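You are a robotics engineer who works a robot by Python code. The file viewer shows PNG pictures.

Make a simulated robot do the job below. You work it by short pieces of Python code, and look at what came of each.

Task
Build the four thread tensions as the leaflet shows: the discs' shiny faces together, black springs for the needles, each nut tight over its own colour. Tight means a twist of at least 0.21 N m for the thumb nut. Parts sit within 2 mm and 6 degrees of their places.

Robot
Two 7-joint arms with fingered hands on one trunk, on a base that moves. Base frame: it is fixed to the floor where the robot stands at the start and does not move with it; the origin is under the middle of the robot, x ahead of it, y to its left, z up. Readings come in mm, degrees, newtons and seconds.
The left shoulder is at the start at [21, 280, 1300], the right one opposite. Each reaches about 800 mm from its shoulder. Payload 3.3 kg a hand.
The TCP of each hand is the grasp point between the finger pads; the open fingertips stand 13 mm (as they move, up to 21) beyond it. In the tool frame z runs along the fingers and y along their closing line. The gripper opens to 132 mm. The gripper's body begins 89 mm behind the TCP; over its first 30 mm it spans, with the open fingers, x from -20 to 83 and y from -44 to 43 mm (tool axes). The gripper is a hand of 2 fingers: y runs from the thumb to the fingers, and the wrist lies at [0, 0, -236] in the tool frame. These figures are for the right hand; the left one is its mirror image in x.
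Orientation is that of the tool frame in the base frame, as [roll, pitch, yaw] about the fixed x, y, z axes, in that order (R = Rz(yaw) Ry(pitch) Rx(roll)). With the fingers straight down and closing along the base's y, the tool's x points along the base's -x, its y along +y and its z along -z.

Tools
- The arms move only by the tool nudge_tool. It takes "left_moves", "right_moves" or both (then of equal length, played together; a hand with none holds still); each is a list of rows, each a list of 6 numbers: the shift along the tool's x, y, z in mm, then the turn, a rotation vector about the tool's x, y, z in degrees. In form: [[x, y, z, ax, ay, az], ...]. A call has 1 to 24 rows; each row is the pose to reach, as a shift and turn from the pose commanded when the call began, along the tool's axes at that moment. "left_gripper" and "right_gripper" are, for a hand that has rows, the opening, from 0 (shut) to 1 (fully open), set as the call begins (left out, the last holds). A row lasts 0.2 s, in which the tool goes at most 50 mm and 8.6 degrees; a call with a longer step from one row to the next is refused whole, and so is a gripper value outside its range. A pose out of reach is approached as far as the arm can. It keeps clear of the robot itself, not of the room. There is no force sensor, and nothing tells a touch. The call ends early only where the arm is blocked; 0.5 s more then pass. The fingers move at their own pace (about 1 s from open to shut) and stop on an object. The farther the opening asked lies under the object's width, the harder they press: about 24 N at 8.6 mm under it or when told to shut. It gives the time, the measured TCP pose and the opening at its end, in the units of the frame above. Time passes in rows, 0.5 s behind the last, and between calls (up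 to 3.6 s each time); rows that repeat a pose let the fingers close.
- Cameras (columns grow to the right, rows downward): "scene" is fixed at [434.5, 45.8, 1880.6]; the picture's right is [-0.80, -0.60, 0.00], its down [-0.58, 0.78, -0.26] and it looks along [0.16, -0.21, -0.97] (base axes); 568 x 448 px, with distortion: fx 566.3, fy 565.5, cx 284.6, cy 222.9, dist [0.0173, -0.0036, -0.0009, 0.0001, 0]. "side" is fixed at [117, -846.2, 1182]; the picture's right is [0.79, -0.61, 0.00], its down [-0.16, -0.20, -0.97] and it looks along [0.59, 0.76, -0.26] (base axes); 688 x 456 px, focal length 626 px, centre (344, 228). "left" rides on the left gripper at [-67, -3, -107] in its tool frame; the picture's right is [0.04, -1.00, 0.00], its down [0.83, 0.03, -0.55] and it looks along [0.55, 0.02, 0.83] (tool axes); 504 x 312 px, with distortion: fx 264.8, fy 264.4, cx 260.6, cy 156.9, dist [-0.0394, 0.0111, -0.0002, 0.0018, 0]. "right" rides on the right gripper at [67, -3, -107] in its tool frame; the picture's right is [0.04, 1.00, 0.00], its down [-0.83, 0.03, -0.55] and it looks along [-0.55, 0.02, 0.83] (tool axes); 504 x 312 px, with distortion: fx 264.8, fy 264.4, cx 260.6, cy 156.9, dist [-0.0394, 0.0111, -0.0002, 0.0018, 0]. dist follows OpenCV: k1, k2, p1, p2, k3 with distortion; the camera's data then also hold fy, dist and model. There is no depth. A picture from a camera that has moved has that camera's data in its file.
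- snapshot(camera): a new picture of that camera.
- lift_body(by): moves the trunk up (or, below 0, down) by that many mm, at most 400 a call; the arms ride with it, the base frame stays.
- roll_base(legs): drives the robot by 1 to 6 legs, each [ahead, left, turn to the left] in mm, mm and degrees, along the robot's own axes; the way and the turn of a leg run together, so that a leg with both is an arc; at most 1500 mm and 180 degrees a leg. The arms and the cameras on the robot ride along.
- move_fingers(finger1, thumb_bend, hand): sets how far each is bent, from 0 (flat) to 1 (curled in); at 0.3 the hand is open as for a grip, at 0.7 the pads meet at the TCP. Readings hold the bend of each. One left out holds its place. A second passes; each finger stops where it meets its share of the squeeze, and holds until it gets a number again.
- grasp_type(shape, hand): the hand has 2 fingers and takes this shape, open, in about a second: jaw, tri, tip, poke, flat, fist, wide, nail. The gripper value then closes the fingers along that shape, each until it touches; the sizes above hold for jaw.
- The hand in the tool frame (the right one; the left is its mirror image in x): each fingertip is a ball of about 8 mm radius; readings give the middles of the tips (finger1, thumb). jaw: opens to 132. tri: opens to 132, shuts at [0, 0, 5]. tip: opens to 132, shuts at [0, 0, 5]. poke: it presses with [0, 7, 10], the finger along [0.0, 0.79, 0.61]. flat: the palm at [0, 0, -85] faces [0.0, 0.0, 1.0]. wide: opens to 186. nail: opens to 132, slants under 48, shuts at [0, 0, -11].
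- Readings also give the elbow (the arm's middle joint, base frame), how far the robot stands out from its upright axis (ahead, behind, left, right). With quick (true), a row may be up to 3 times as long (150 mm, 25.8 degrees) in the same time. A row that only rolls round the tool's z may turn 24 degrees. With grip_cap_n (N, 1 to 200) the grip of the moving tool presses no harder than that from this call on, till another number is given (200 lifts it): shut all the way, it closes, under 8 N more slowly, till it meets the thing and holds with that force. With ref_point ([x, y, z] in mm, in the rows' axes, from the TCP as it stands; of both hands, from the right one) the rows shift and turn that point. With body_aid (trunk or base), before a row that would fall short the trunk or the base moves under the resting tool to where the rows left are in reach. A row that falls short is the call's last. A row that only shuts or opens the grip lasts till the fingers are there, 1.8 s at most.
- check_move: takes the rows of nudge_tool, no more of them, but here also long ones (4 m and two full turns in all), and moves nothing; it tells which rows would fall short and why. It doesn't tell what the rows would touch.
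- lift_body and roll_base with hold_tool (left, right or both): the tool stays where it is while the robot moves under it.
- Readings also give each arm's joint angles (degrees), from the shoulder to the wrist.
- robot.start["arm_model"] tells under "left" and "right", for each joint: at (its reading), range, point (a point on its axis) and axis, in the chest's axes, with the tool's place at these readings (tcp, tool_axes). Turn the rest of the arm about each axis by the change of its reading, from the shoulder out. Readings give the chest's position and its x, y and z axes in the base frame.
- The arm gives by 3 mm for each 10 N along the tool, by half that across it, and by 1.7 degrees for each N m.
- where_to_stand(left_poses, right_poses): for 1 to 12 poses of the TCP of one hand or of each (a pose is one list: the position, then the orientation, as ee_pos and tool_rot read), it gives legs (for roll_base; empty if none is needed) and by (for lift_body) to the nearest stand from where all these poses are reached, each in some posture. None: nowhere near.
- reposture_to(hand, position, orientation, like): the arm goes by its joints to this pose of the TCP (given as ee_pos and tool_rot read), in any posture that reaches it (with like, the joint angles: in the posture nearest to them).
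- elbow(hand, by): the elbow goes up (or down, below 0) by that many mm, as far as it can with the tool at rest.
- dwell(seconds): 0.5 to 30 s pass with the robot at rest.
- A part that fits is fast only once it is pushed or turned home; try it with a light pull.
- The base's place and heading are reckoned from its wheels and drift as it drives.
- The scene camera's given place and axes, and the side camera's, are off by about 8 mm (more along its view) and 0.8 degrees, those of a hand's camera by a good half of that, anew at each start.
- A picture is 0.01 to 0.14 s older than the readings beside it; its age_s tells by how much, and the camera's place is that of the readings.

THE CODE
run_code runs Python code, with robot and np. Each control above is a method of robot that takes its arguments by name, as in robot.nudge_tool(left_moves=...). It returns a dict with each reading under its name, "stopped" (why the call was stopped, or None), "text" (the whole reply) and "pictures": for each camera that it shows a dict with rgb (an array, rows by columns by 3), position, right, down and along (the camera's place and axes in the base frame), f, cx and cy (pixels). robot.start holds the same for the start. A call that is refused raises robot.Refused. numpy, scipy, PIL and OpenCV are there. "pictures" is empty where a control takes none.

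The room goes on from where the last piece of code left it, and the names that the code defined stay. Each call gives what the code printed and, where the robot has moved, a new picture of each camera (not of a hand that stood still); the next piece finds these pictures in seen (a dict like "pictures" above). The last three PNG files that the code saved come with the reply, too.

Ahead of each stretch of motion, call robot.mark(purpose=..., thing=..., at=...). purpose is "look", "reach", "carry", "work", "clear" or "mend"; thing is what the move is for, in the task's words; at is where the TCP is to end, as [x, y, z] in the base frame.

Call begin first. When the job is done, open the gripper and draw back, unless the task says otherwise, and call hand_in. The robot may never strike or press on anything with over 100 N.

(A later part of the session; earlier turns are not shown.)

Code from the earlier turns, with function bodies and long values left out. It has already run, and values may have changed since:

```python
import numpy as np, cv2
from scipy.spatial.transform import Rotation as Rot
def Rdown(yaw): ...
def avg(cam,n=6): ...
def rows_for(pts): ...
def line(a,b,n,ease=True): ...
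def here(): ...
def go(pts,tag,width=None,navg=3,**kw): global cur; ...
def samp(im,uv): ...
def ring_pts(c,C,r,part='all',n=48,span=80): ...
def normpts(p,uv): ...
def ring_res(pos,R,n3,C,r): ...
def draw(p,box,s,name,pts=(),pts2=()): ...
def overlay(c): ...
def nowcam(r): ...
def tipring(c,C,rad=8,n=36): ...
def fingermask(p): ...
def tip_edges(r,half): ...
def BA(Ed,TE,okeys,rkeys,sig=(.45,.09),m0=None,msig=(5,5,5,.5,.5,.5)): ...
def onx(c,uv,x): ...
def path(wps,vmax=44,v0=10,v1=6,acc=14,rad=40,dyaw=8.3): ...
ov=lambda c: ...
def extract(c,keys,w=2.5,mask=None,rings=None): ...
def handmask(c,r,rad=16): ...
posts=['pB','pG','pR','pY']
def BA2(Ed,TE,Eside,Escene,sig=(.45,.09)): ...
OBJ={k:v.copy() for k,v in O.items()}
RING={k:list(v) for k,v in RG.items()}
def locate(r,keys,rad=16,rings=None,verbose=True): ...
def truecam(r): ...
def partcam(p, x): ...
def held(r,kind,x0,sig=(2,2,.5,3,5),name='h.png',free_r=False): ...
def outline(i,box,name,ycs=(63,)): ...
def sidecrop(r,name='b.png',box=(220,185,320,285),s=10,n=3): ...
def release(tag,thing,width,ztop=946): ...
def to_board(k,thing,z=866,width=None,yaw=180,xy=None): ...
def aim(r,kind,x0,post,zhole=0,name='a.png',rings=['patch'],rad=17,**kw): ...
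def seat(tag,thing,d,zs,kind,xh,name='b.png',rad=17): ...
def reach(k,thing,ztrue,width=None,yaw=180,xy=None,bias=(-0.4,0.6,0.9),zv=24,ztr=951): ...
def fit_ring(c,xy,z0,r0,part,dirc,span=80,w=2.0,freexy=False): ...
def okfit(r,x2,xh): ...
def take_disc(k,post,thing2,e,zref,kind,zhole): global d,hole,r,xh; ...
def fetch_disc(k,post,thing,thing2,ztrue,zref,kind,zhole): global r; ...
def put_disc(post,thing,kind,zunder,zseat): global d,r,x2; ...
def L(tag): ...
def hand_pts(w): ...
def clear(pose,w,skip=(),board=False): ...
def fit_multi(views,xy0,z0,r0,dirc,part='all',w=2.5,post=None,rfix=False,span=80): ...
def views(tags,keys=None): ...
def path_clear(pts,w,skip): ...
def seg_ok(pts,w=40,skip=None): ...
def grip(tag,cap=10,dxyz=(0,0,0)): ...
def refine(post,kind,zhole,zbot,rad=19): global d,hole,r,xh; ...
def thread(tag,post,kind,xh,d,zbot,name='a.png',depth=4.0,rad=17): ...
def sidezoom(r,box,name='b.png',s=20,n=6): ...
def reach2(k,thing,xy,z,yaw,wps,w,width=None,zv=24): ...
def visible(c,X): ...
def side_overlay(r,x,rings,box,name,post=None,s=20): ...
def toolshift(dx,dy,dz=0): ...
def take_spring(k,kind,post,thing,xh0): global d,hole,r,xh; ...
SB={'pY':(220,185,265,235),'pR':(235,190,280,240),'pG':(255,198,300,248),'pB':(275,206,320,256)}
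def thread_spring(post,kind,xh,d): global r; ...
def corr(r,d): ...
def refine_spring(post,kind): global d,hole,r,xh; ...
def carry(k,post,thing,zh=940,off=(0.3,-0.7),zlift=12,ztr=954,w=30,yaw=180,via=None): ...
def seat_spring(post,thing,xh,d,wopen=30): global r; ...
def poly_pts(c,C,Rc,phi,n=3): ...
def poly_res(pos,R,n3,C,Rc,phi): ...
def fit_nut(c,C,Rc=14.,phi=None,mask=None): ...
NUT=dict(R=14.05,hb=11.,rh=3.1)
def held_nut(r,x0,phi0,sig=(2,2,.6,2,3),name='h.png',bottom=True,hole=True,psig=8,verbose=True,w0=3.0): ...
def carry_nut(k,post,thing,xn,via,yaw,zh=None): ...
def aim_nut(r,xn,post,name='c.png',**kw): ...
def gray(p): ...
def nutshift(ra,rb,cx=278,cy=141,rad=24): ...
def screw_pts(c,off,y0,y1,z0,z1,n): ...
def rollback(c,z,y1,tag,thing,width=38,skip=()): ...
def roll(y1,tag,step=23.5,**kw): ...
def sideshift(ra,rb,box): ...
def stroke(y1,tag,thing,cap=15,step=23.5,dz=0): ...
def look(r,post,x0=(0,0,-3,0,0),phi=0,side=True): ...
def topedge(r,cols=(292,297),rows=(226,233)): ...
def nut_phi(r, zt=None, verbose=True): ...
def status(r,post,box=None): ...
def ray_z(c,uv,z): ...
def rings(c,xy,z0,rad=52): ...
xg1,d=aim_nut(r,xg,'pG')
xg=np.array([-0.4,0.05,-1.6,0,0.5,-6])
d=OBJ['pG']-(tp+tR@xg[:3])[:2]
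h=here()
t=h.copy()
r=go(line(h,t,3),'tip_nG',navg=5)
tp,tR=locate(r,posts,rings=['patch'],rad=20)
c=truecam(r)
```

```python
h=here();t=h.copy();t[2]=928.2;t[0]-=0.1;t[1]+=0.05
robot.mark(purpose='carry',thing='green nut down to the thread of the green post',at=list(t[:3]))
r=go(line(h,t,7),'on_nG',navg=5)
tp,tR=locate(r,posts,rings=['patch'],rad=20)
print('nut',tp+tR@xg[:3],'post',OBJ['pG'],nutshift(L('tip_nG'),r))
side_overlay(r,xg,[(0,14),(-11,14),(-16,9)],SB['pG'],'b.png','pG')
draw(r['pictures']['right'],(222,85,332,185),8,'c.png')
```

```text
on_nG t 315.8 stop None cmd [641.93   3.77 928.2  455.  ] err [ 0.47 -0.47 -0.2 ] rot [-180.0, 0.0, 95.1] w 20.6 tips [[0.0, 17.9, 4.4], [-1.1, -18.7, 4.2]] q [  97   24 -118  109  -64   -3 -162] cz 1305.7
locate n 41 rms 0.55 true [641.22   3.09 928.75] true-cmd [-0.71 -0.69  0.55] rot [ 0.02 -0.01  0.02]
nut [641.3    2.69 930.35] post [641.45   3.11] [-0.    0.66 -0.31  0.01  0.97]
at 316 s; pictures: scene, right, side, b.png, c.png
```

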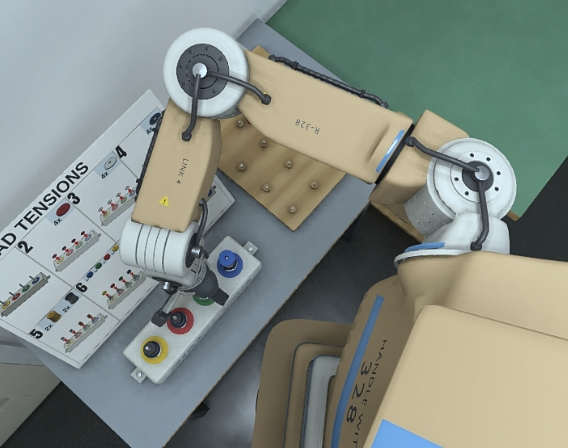

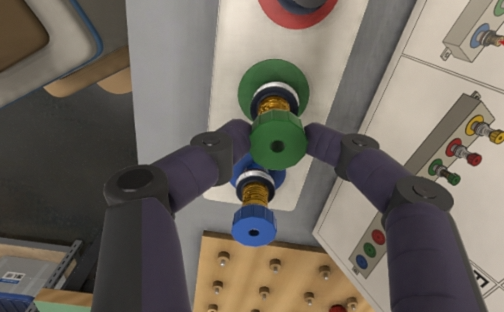

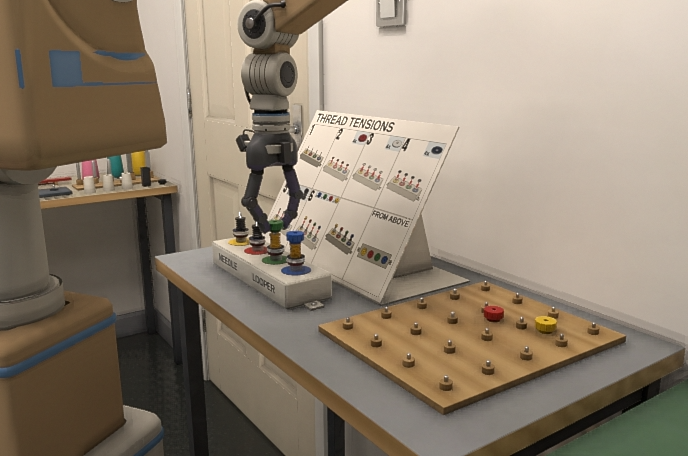

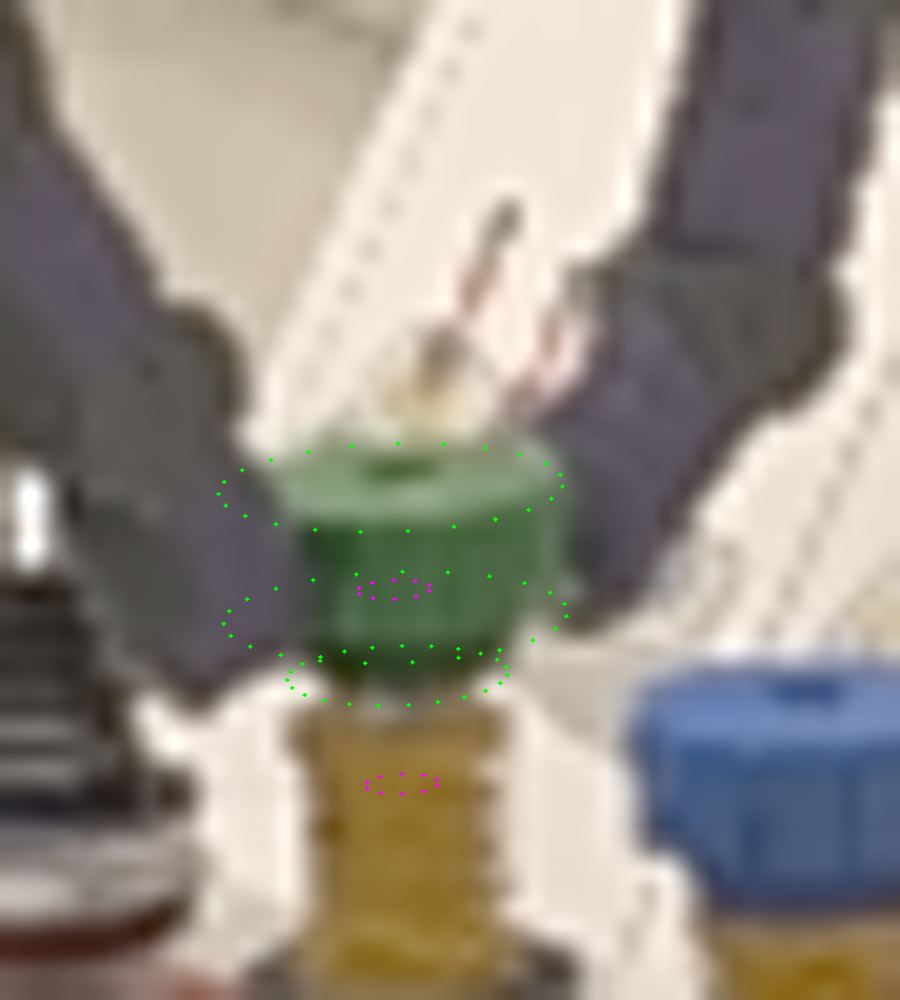

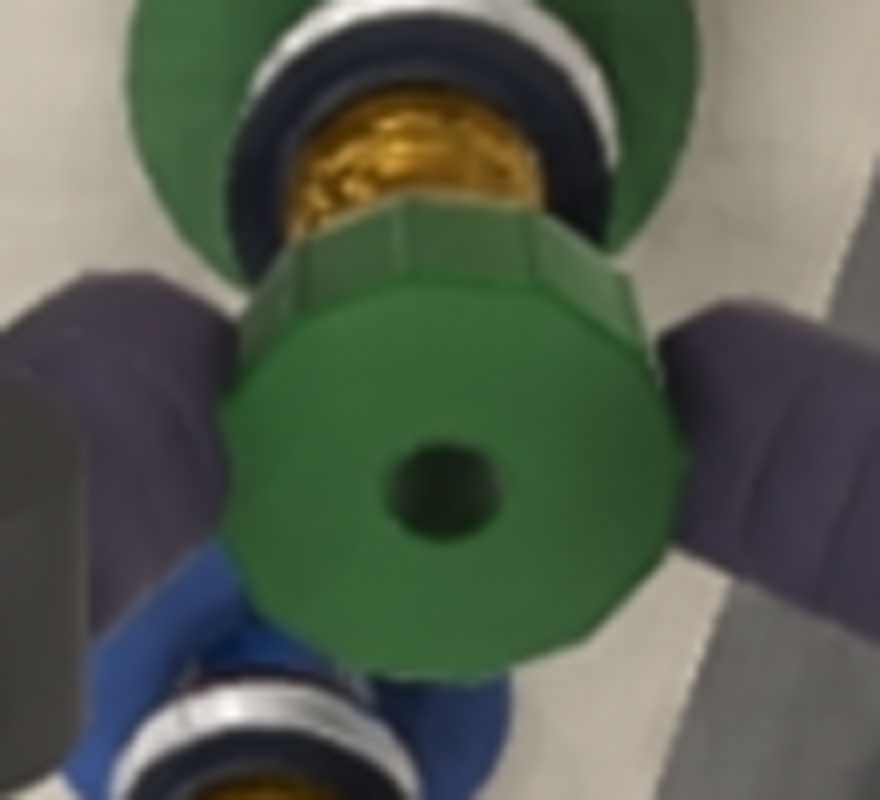

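```python
def first_stroke(c,z1,y1,tag,thing,post):
    h=here();y0=h[3]
    pts=[h+(np.r_[c,z1,y0-40]-h)*i/5 for i in range(1,6)]
    n=int(np.ceil((y0-40-y1)/23.5));pts+=[np.r_[c,z1,y0-40+(y1-y0+40)*i/n] for i in range(1,n+1)]
    seg_ok(pts,28,[post])
    robot.mark(purpose='work',thing=thing,at=[c[0],c[1],z1])
    return go(pts,tag,navg=5)
cG=np.array([641.85,3.35])
r=first_stroke(cG,927.3,127,'nG_turn1','screw the green nut down','pG')
status(r,'pG');print(nutshift(L('on_nG'),r))
```

```text
clearance (10.9, 'pB', (np.float64(642.0), np.float64(3.0), np.float64(927.0), np.float64(356.0)))
nG_turn1 t 319.9 stop None cmd [641.85   3.35 927.3  127.  ] err [-0.05 -0.45  0.2 ] rot [-179.9, 0.1, 126.6] w 20.9 tips [[0.0, 17.9, 4.4], [-1.1, -18.7, 4.2]] q [  90   26 -108  108  -73   -6  164] cz 1304.3
locate n 43 rms 0.51 true [641.41   2.97 927.5 ] true-cmd [-0.44 -0.38  0.2 ] rot [-0.16  0.03 -0.34]
phi (np.float64(-5.25), np.float64(27.1), np.float64(94.1)) world 1.75 lag -0.4 w 20.9
[ 0.31 -0.09 -0.14 -1.25  1.12]
at 320 s; pictures: scene, right, side, b.png, c.png
```

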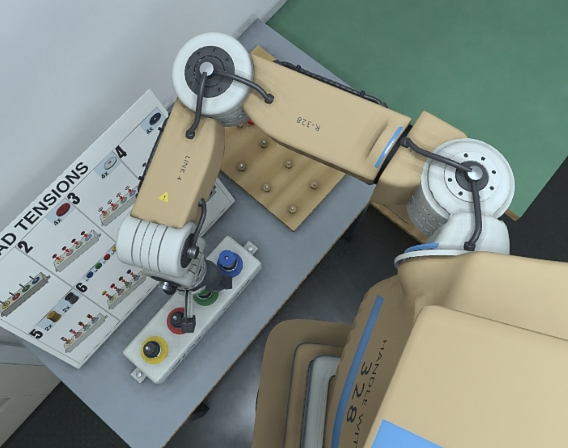

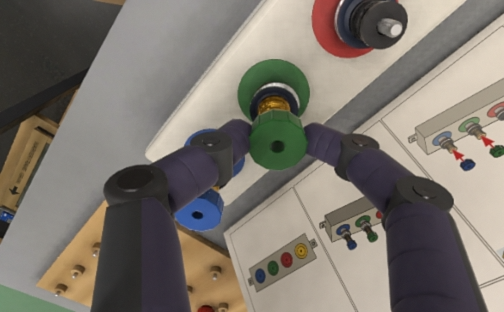

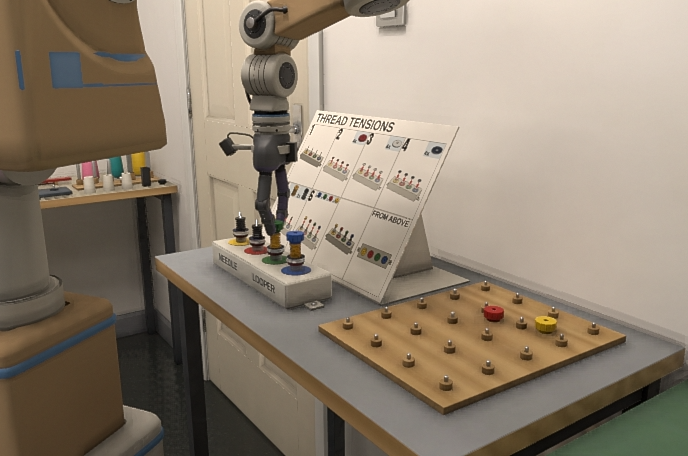

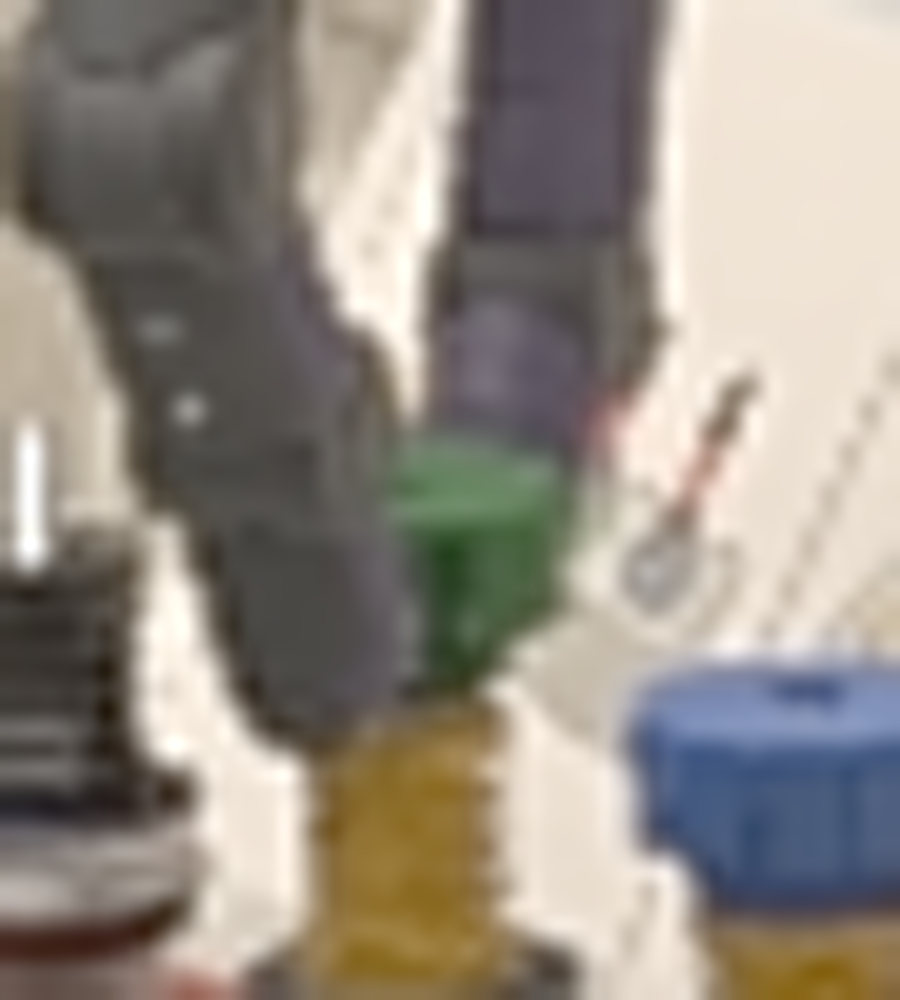

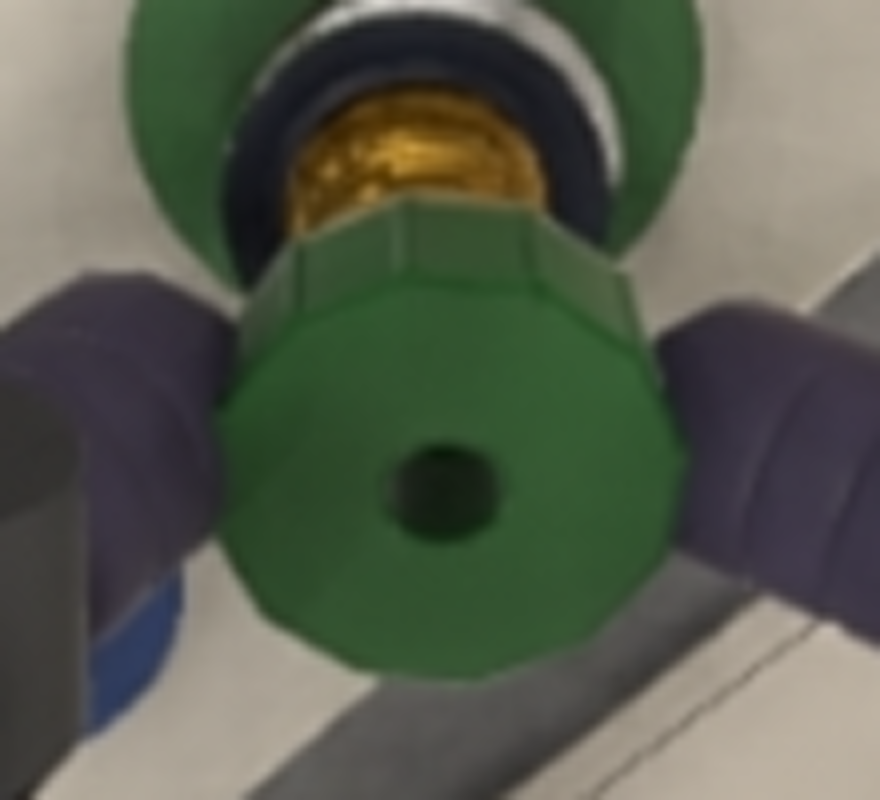

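```python
def lag(r): return round((r['right_tool_rot'][2]-r['cmd'][3]+180)%360-180,2)
def phi_of(r,guess=0):
    ph=nut_phi(r)
    if ph[1]<0.5*ph[2]: return float(ph[0])
    x=held_nut(r,[0,0.4,-3,0,0],guess,sig=(1,1,1,.3,.3),name=None,verbose=False);print('  (phi by fit)');return float((x[5]+15)%30-15)
def stroke(y1,tag,thing,cap=15,step=23.5):
    h=here();y0=h[3];n=int(np.ceil(abs(y1-y0)/step))
    pts=[h.copy(),h.copy()]+[np.r_[h[:3],y0+(y1-y0)*i/n] for i in range(1,n+1)]
    ck=robot.check_move(right_moves=rows_for(pts))['text']
    assert ck.startswith('every'),ck
    robot.mark(purpose='work',thing=thing,at=list(h[:3]))
    return go(pts,tag,navg=5,width=0,grip_cap_n=cap)
TURN={}
def cycle(k,name,post,c,z,i,ymax,ymin,phi,width=36,step=23.5):
    y0=here()[3]+phi;yb=y0+30*np.floor((ymax-y0)/30)
    r=rollback(c,z,yb,'%s_back%d'%(k,i),name+', new grip for the next stroke',width=width,skip=[post])
    tp,tR=locate(r,posts,rings=['patch'],rad=20);p0=phi_of(r)
    r['pictures']['side']=avg('side',8)
    assert np.linalg.norm(tp[:2]-OBJ[post])<2,'off centre'
    y1=ymin if ymin is not None and ymin>0 else yb+ymin
    r=stroke(y1,'%s_turn%d'%(k,i+1),'screw the %s down'%name,step=step)
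    locate(r,posts,rings=['patch'],rad=20);p1=phi_of(r,p0+2)
    slip=(p1-p0+8)%30-8;TURN[k]+=yb-y1-slip
    print('== stroke',i+1,'phi',p0,'->',p1,'lag',lag(r),'total deg',TURN[k])
    return r,p1
TURN['nG']=328
r,ph=cycle('nG','green nut','pG',cG,927.2,1,459,127,-5.25)
assert lag(r)<0.25
r,ph=cycle('nG','green nut','pG',cG,926.3,2,459,127,ph)
status(r,'pG')
```

```text
(8.3, 'pB')
every row is in reach
right fingertips at the last pose, as now bent (base frame): [[660.0, 4.0, 922.0], [623.0, 3.0, 923.0]]
nG_back1 t 324.2 stop None cmd [641.85   3.35 927.2  451.75] err [ 0.55 -1.05 -0.1 ] rot [-180.0, 0.3, 91.6] w 35.6 tips [[-0.1, 25.4, 4.5], [-0.7, -26.9, 4.8]] q [ 104   20 -129  110  -54    1 -156] cz 1306.8
locate n 48 rms 0.49 true [640.49   3.08 927.63] true-cmd [-1.36 -0.27  0.43] rot [-0.26  0.09 -0.07]
  (phi by fit)
nG_turn2 t 328.7 stop None cmd [641.85   3.35 927.2  127.  ] err [ 0.05 -0.85 -1.  ] rot [-179.9, 0.1, 127.0] w 22.3 tips [[0.4, 18.1, 5.1], [0.2, -18.2, 3.5]] q [  89   27 -106  108  -74   -7  163] cz 1307.2
locate n 38 rms 0.55 true [641.14   2.92 926.18] true-cmd [-0.71 -0.43 -1.02] rot [-0.21  0.02  0.04]
== stroke 2 phi -1.441743146955158 -> 4.25 lag 0.0 total deg 647.0582568530449
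(7.8, 'pB')
every row is in reach
right fingertips at the last pose, as now bent (base frame): [[659.0, -2.0, 921.0], [625.0, 9.0, 922.0]]
nG_back2 t 332.8 stop None cmd [641.85   3.35 926.3  431.25] err [-0.05 -0.35  0.3 ] rot [179.9, 0.4, 71.5] w 36.9 tips [[0.0, 25.5, 4.6], [0.4, -27.0, 4.4]] q [ 103   21 -126  110  -56    0 -136] cz 1302.1
locate n 47 rms 0.51 true [640.81   3.64 926.46] true-cmd [-1.04  0.29  0.16] rot [-0.32  0.05  0.14]
  (phi by fit)
nG_turn3 t 337.1 stop None cmd [641.85   3.35 926.3  127.  ] err [ 0.05 -0.35 -1.5 ] rot [179.9, 0.1, 126.8] w 21.8 tips [[0.6, 17.9, 5.1], [0.0, -18.4, 3.5]] q [  91   26 -109  108  -72   -6  164] cz 1303.7
locate n 36 rms 0.61 true [641.13   2.95 925.67] true-cmd [-0.72 -0.4  -0.63] rot [-0.06 -0.12 -0.19]
== stroke 3 phi -7.092527963229613 -> -2.75 lag -0.2 total deg 946.9657288898153
locate n 36 rms 0.61 true [641.13   2.95 925.67] true-cmd [-0.72 -0.4  -0.63] rot [-0.06 -0.12 -0.19]
phi (np.float64(-2.75), np.float64(20.8), np.float64(101.3)) world 4.25 lag -0.2 w 21.8
at 337 s; pictures: scene, side, b.png, c.png
```

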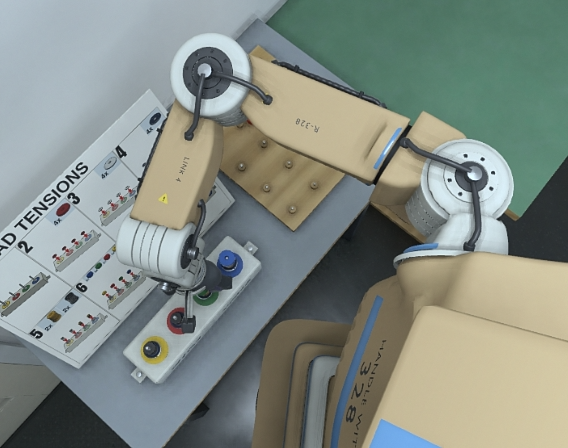

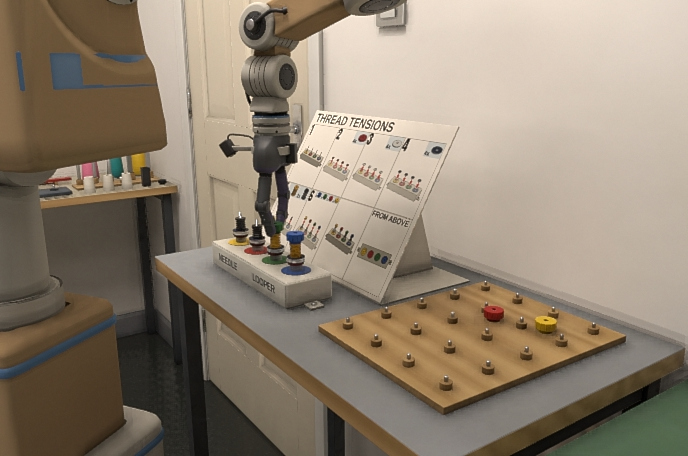

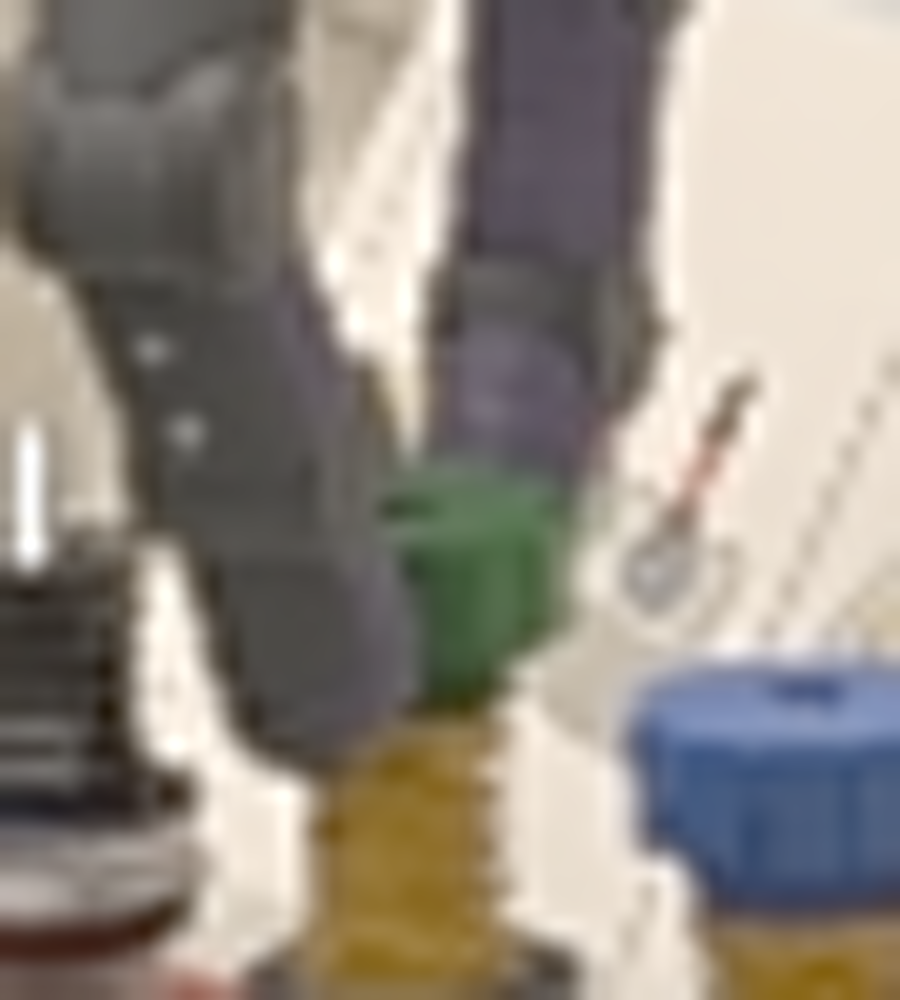

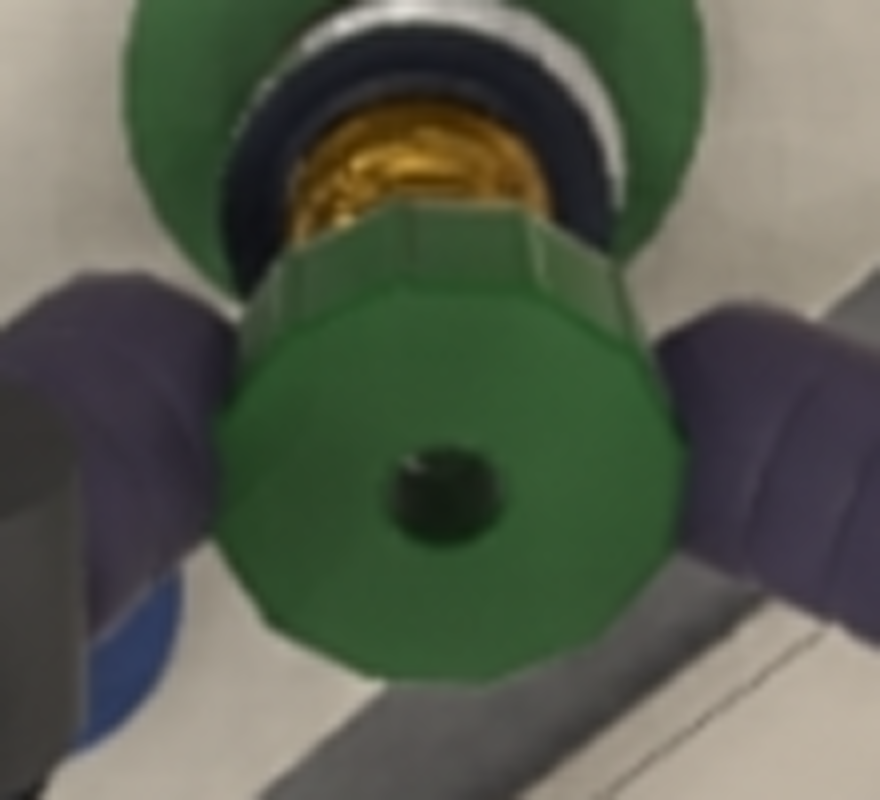

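```python
cG=np.array([642.1,3.35])
r,ph=cycle('nG','green nut','pG',cG,925.6,3,460,127,-2.75)
assert lag(r)<0.25
y0=here()[3]+ph;yb=y0+30*np.floor((461-y0)/30)
r=rollback(cG,925.0,yb,'nG_back4','green nut, new grip for the last stroke',width=36,skip=['pG'])
status(r,'pG')
for tg in ['on_nG','nG_back1','nG_back2','nG_back3','nG_back4']: print(tg,topedge(L(tg),cols=(272,277),rows=(217,226)))
```

```text
(7.4, 'pB')
every row is in reach
right fingertips at the last pose, as now bent (base frame): [[660.0, 5.0, 920.0], [623.0, 2.0, 921.0]]
nG_back3 t 341.4 stop None cmd [642.1    3.35 925.6  454.25] err [ 0.1   0.15 -0.8 ] rot [-179.8, -0.1, 94.2] w 36.7 tips [[0.1, 26.4, 4.4], [-0.7, -27.5, 5.5]] q [ 105   19 -131  110  -52    1 -158] cz 1302.3
locate n 50 rms 0.39 true [641.38   3.78 925.63] true-cmd [-0.72  0.43  0.03] rot [ 0.02  0.23 -0.02]
nG_turn4 t 345.4 stop None cmd [642.1    3.35 925.6  127.  ] err [-0.5   0.35 -0.5 ] rot [-179.9, -0.1, 127.1] w 21.3 tips [[0.0, 17.8, 4.4], [-0.1, -18.8, 3.1]] q [  89   27 -108  108  -72   -6  163] cz 1307.3
locate n 39 rms 0.58 true [641.19   3.48 924.81] true-cmd [-0.91  0.13 -0.79] rot [0.01 0.19 0.06]
== stroke 4 phi -0.5 -> 2.25 lag 0.1 total deg 1271.4657288898152
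(7.0, 'pB')
every row is in reach
right fingertips at the last pose, as now bent (base frame): [[660.0, 6.0, 920.0], [623.0, 0.0, 921.0]]
nG_back4 t 349.9 stop None cmd [642.1    3.35 925.   459.25] err [0.   0.55 0.5 ] rot [180.0, 0.2, 99.5] w 36.0 tips [[1.0, 26.3, 5.6], [0.2, -27.2, 4.9]] q [ 104   19 -130  110  -52    0 -163] cz 1305.1
locate n 46 rms 0.38 true [641.56   3.62 925.34] true-cmd [-0.54  0.27  0.34] rot [-0.25  0.    0.23]
phi (np.float64(-0.25), np.float64(36.5), np.float64(97.7)) world 9.0 lag 0.25 w 36.0
on_nG [179.88 183.27 170.4  104.02  62.52  92.25  87.75  37.1   30.75]
nG_back1 [179.65 182.48 177.15 140.42  96.52  75.19 101.08  60.62  31.52]
nG_back2 [178.79 181.46 177.21 183.73 101.67  64.81  94.42  86.56  41.  ]
nG_back3 [179.81 182.   177.46 186.27 137.58  93.29  68.17  97.75  64.31]
nG_back4 [180.11 183.03 178.17 189.61 179.24  99.86  64.67  91.31  88.71]
at 350 s; pictures: scene, right, side, b.png, c.png
```

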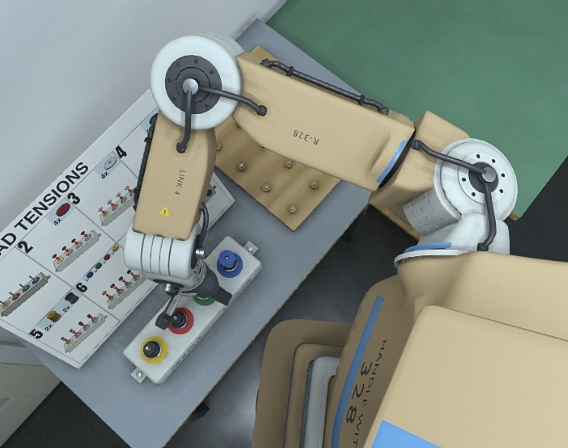

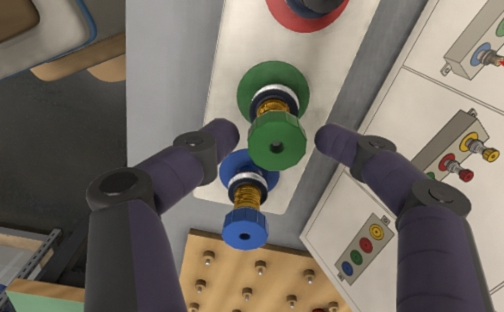

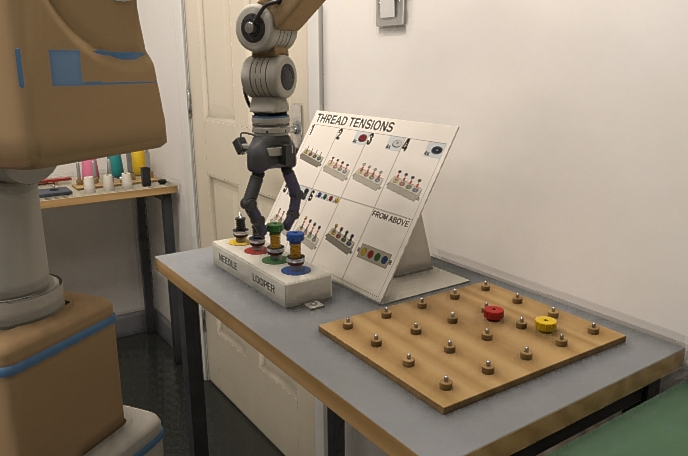

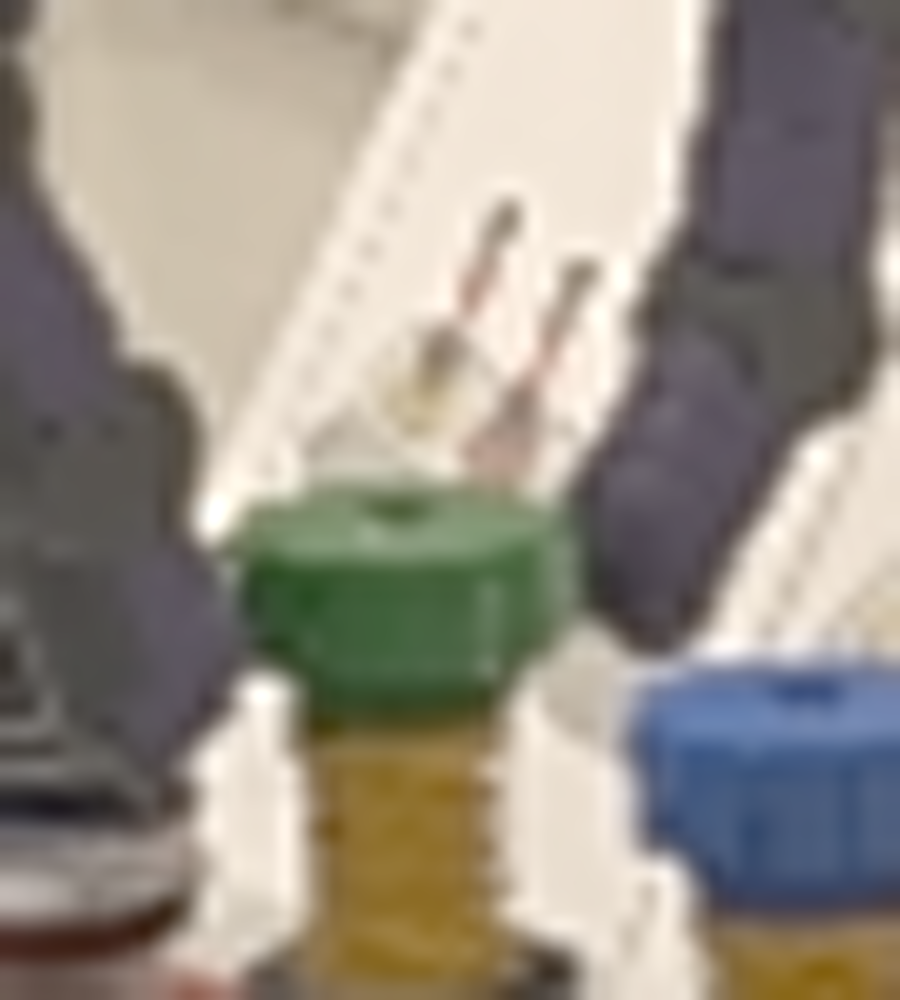

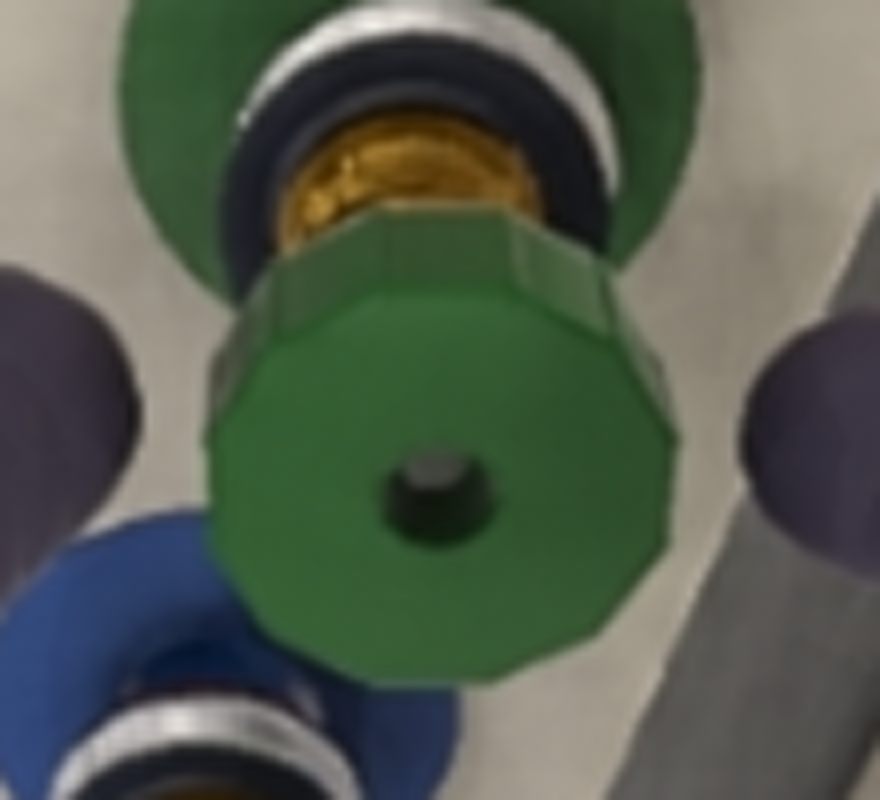

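```python
def vlag(r):
    tp,tR=locate(r,posts,rings=['patch'],rad=20,verbose=False)
    return round(float(Rot.from_matrix(tR@Rdown(r['cmd'][3]).T).as_rotvec(degrees=True)[2]),2)
def seek_seat(k,name,first,p0,ymin,stepdeg=23):
    y0=here()[3]
    r=stroke(y0-first,k+'_last0','screw the %s down to its seat'%name)
    p=phi_of(r,p0+2);slip=(p-p0+8)%30-8;TURN[k]+=first-slip
    print('== phi',p0,'->',p,'lag',lag(r),vlag(r),'total',TURN[k])
    i=0
    if slip>9 or (lag(r)+vlag(r))/2>0.25: return r,p
    while here()[3]-stepdeg>=ymin:
        i+=1;r=roll(here()[3]-stepdeg,k+'_last%d'%i,step=8)
        p1=phi_of(r,p);slip=(p1-p+5)%30-5;TURN[k]+=stepdeg-slip
        print('== phi',p,'->',p1,'lag',lag(r),vlag(r),'total',TURN[k]);p=p1
        if slip>4 or (lag(r)+vlag(r))/2>0.25: break
    return r,p
r,ph=seek_seat('nG','green nut',200,-0.25,140)
status(r,'pG')
```

```text
nG_last0 t 353.0 stop None cmd [642.1    3.35 925.   259.25] err [-0.4  -1.35 -0.9 ] rot [179.8, 0.1, -100.7] w 23.3 tips [[-0.1, 19.4, 5.2], [0.5, -19.8, 4.3]] q [  91   27 -109  108  -72   -6   31] cz 1304.7
  (phi by fit)
== phi -0.25 -> 10.54320843145046 lag 0.05 0.04 total 1460.6725204583647
locate n 67 rms 0.48 true [641.82   2.64 924.78] true-cmd [-0.28 -0.71 -0.22] rot [0.29 0.2  0.04]
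phi (np.float64(-2.5), np.float64(182.7), np.float64(189.6)) world 16.75 lag 0.05 w 23.3
at 353 s; pictures: scene, right, side, b.png, c.png
```

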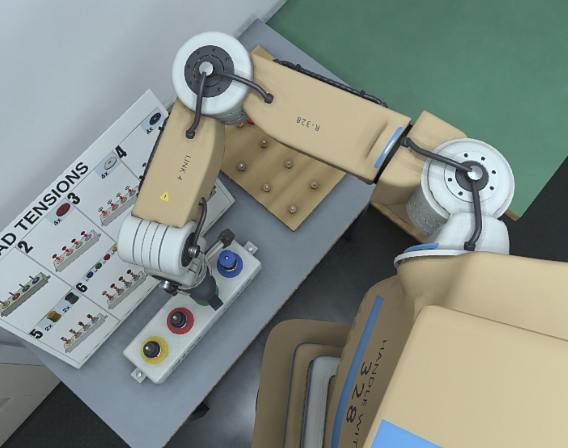

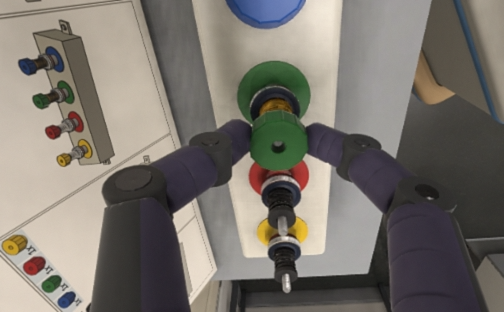

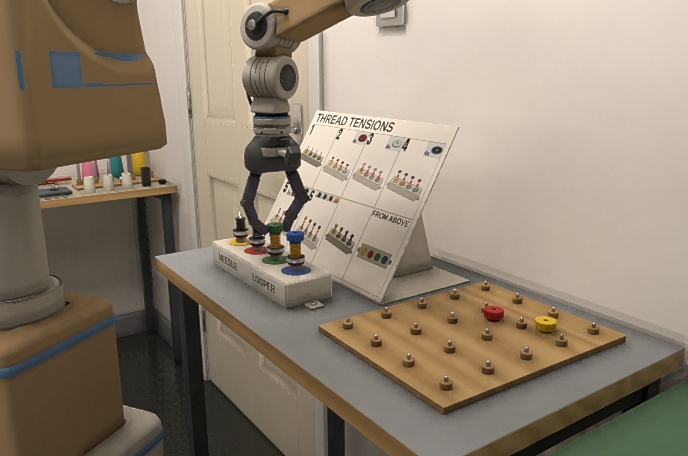

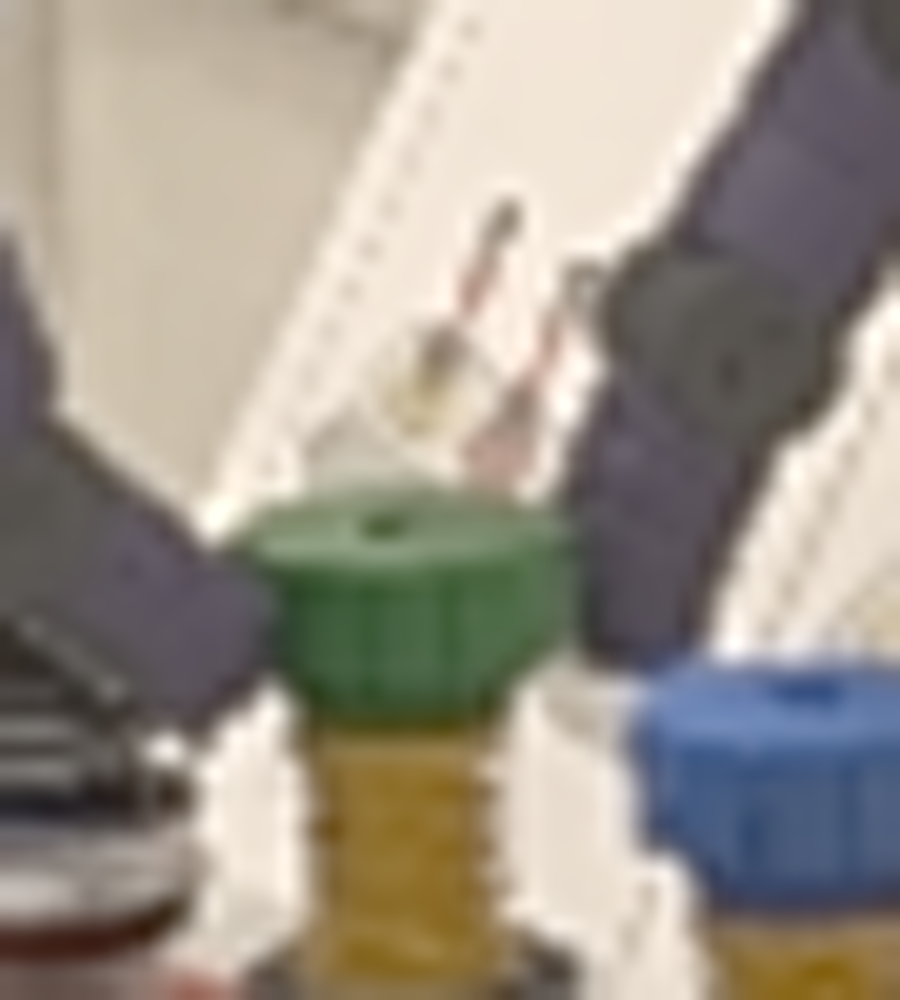

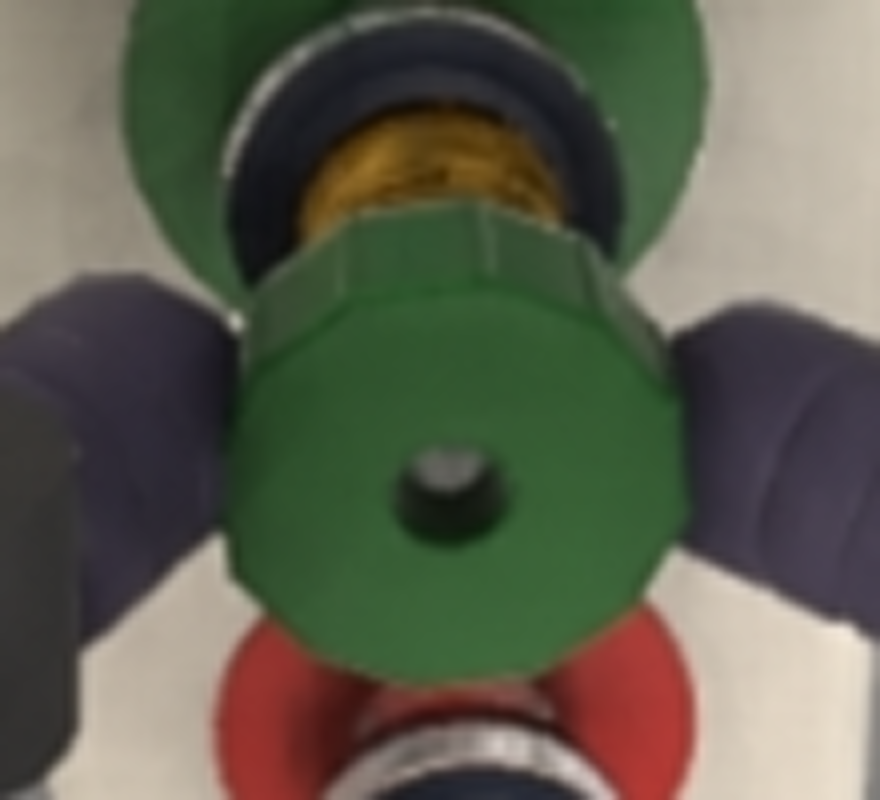

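```python
print(topedge(r,cols=(272,277),rows=(217,226)))
def creep(k,p,ymin,stepdeg=23,i0=0,nmax=6):
    for i in range(i0+1,i0+1+nmax):
        if here()[3]-stepdeg<ymin: break
        r=roll(here()[3]-stepdeg,k+'_last%d'%i,step=8)
        p1=phi_of(r,p);slip=(p1-p+6)%30-6;TURN[k]+=stepdeg-slip
        print('== phi',p,'->',p1,'lag',lag(r),vlag(r),'total',TURN[k]);p=p1
        if slip>5 or (lag(r)+vlag(r))/2>0.25: break
    return r,p
r,ph=creep('nG',10.5,130)
status(r,'pG');print(topedge(r,cols=(272,277),rows=(217,226)))
```

```text
[179.94 182.72 178.25 189.68 179.94 116.88  80.58  69.99  92.08]
nG_last1 t 354.1 stop None cmd [642.1    3.35 925.   236.25] err [-0.4  -1.05 -0.8 ] rot [179.8, -0.1, -123.7] w 22.7 tips [[-1.1, 18.4, 4.4], [0.5, -19.8, 4.3]] q [  91   26 -109  108  -72   -5   54] cz 1301.7
== phi 10.5 -> 13.75 lag 0.05 0.17 total 1480.4225204583647
nG_last2 t 355.2 stop None cmd [642.1    3.35 925.   213.25] err [-0.2  -0.25 -0.6 ] rot [179.7, -0.1, -146.4] w 22.6 tips [[-1.1, 18.4, 4.4], [-0.3, -18.3, 3.9]] q [  92   26 -112  108  -69   -5   77] cz 1305.6
== phi 13.75 -> -7.75 lag 0.35 0.25 total 1494.9225204583647
locate n 50 rms 0.59 true [642.2    3.25 924.35] true-cmd [ 0.1  -0.1  -0.65] rot [0.19 0.23 0.25]
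phi (np.float64(-7.75), np.float64(22.6), np.float64(100.6)) world 25.5 lag 0.35 w 22.6
[179.43 182.08 177.6  189.04 179.92 119.15  82.76  66.53  88.53]
at 355 s; pictures: scene, right, side, b.png, c.png
```

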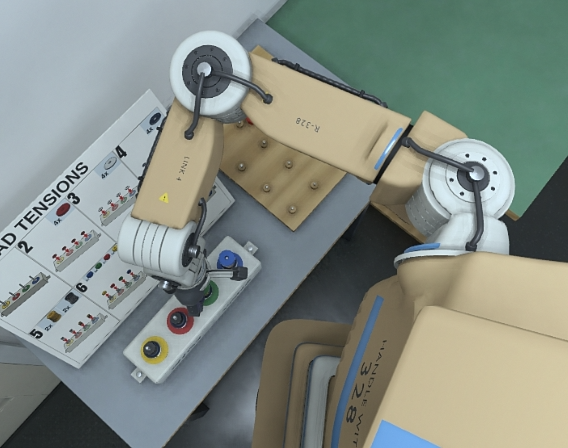

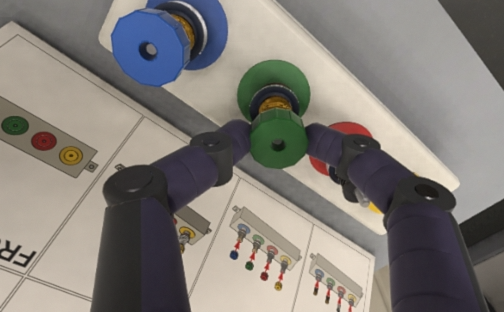

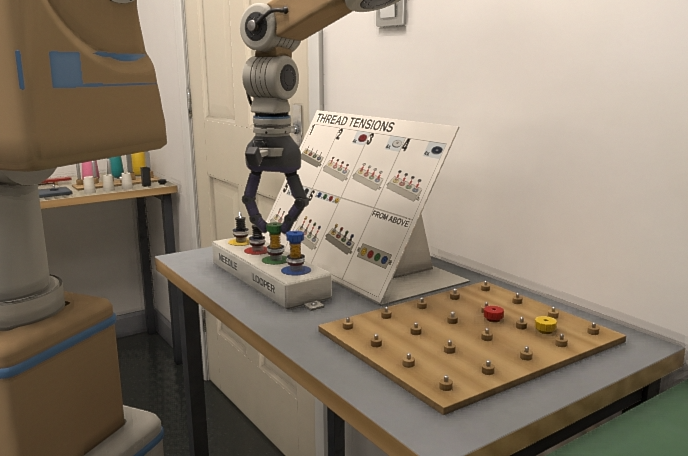

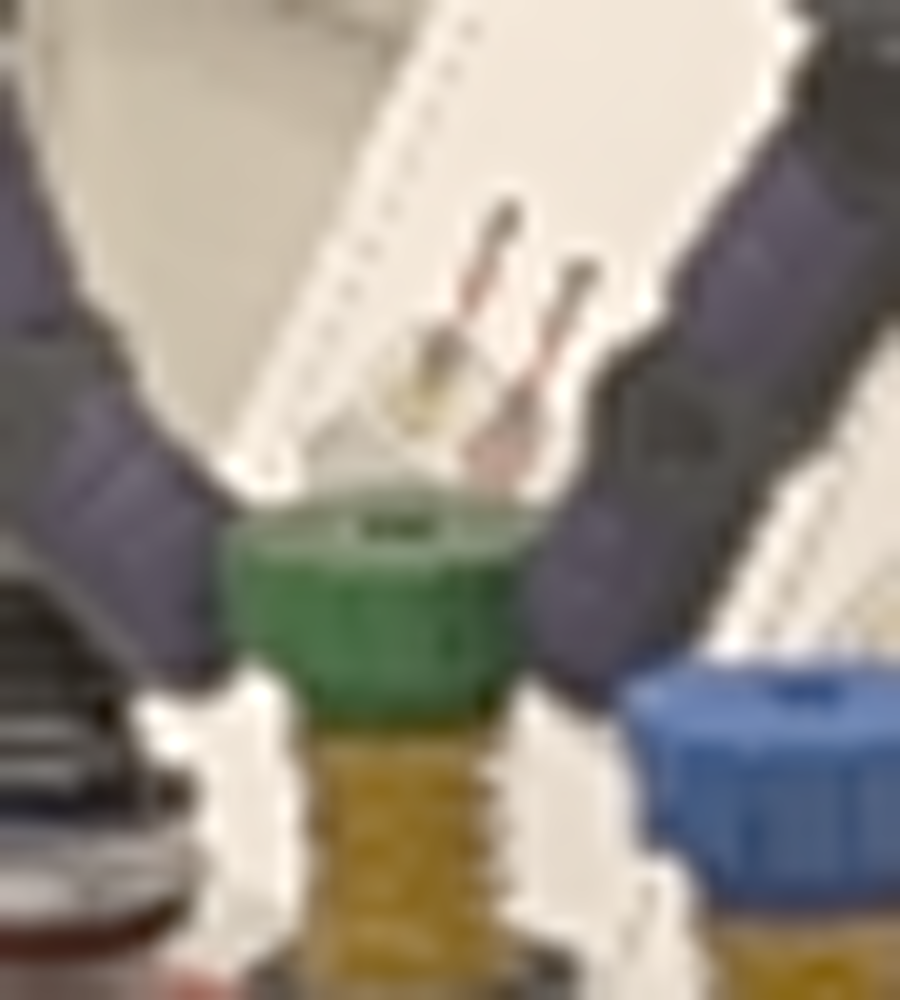

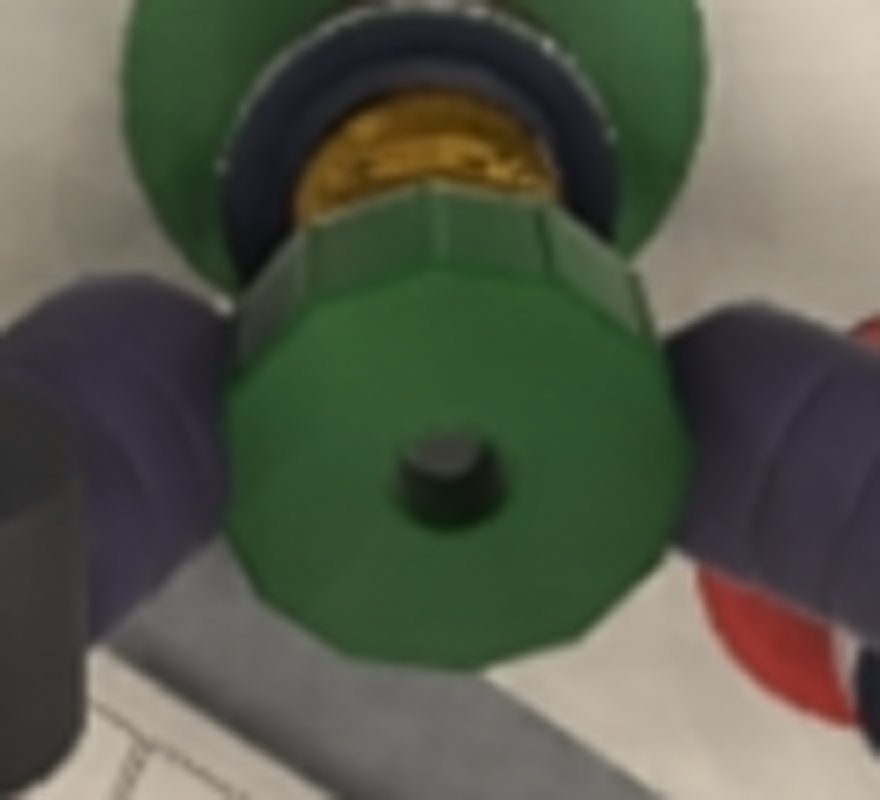

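```python
def tighten(k,name,post,deg,i=1,first=True):
    h=here();n=int(np.ceil(deg/3))
    pts=([h.copy(),h.copy()] if first else [])+[np.r_[h[:3],h[3]-deg*q/n] for q in range(1,n+1)]
    robot.mark(purpose='work',thing='tighten the '+name,at=list(h[:3]))
    kw=dict(width=0,grip_cap_n=200) if first else {}
    r=go(pts,'%s_tight%d'%(k,i),navg=6,**kw)
    status(r,post);return r
r=tighten('nG','green nut','pG',9)
```

```text
nG_tight1 t 356.6 stop None cmd [642.1    3.35 925.   204.25] err [-0.2  -0.35 -0.8 ] rot [-179.9, 0.1, -155.5] w 22.7 tips [[0.6, 17.9, 4.2], [-0.3, -18.3, 3.9]] q [  92   26 -110  108  -71   -5   86] cz 1305.5
locate n 66 rms 0.49 true [642.25   3.11 924.1 ] true-cmd [ 0.15 -0.24 -0.9 ] rot [-0.01 -0.17  0.25]
phi (np.float64(-6.5), np.float64(23.0), np.float64(103.2)) world 17.75 lag 0.25 w 22.7
at 357 s; pictures: scene, right, side, b.png, c.png
```

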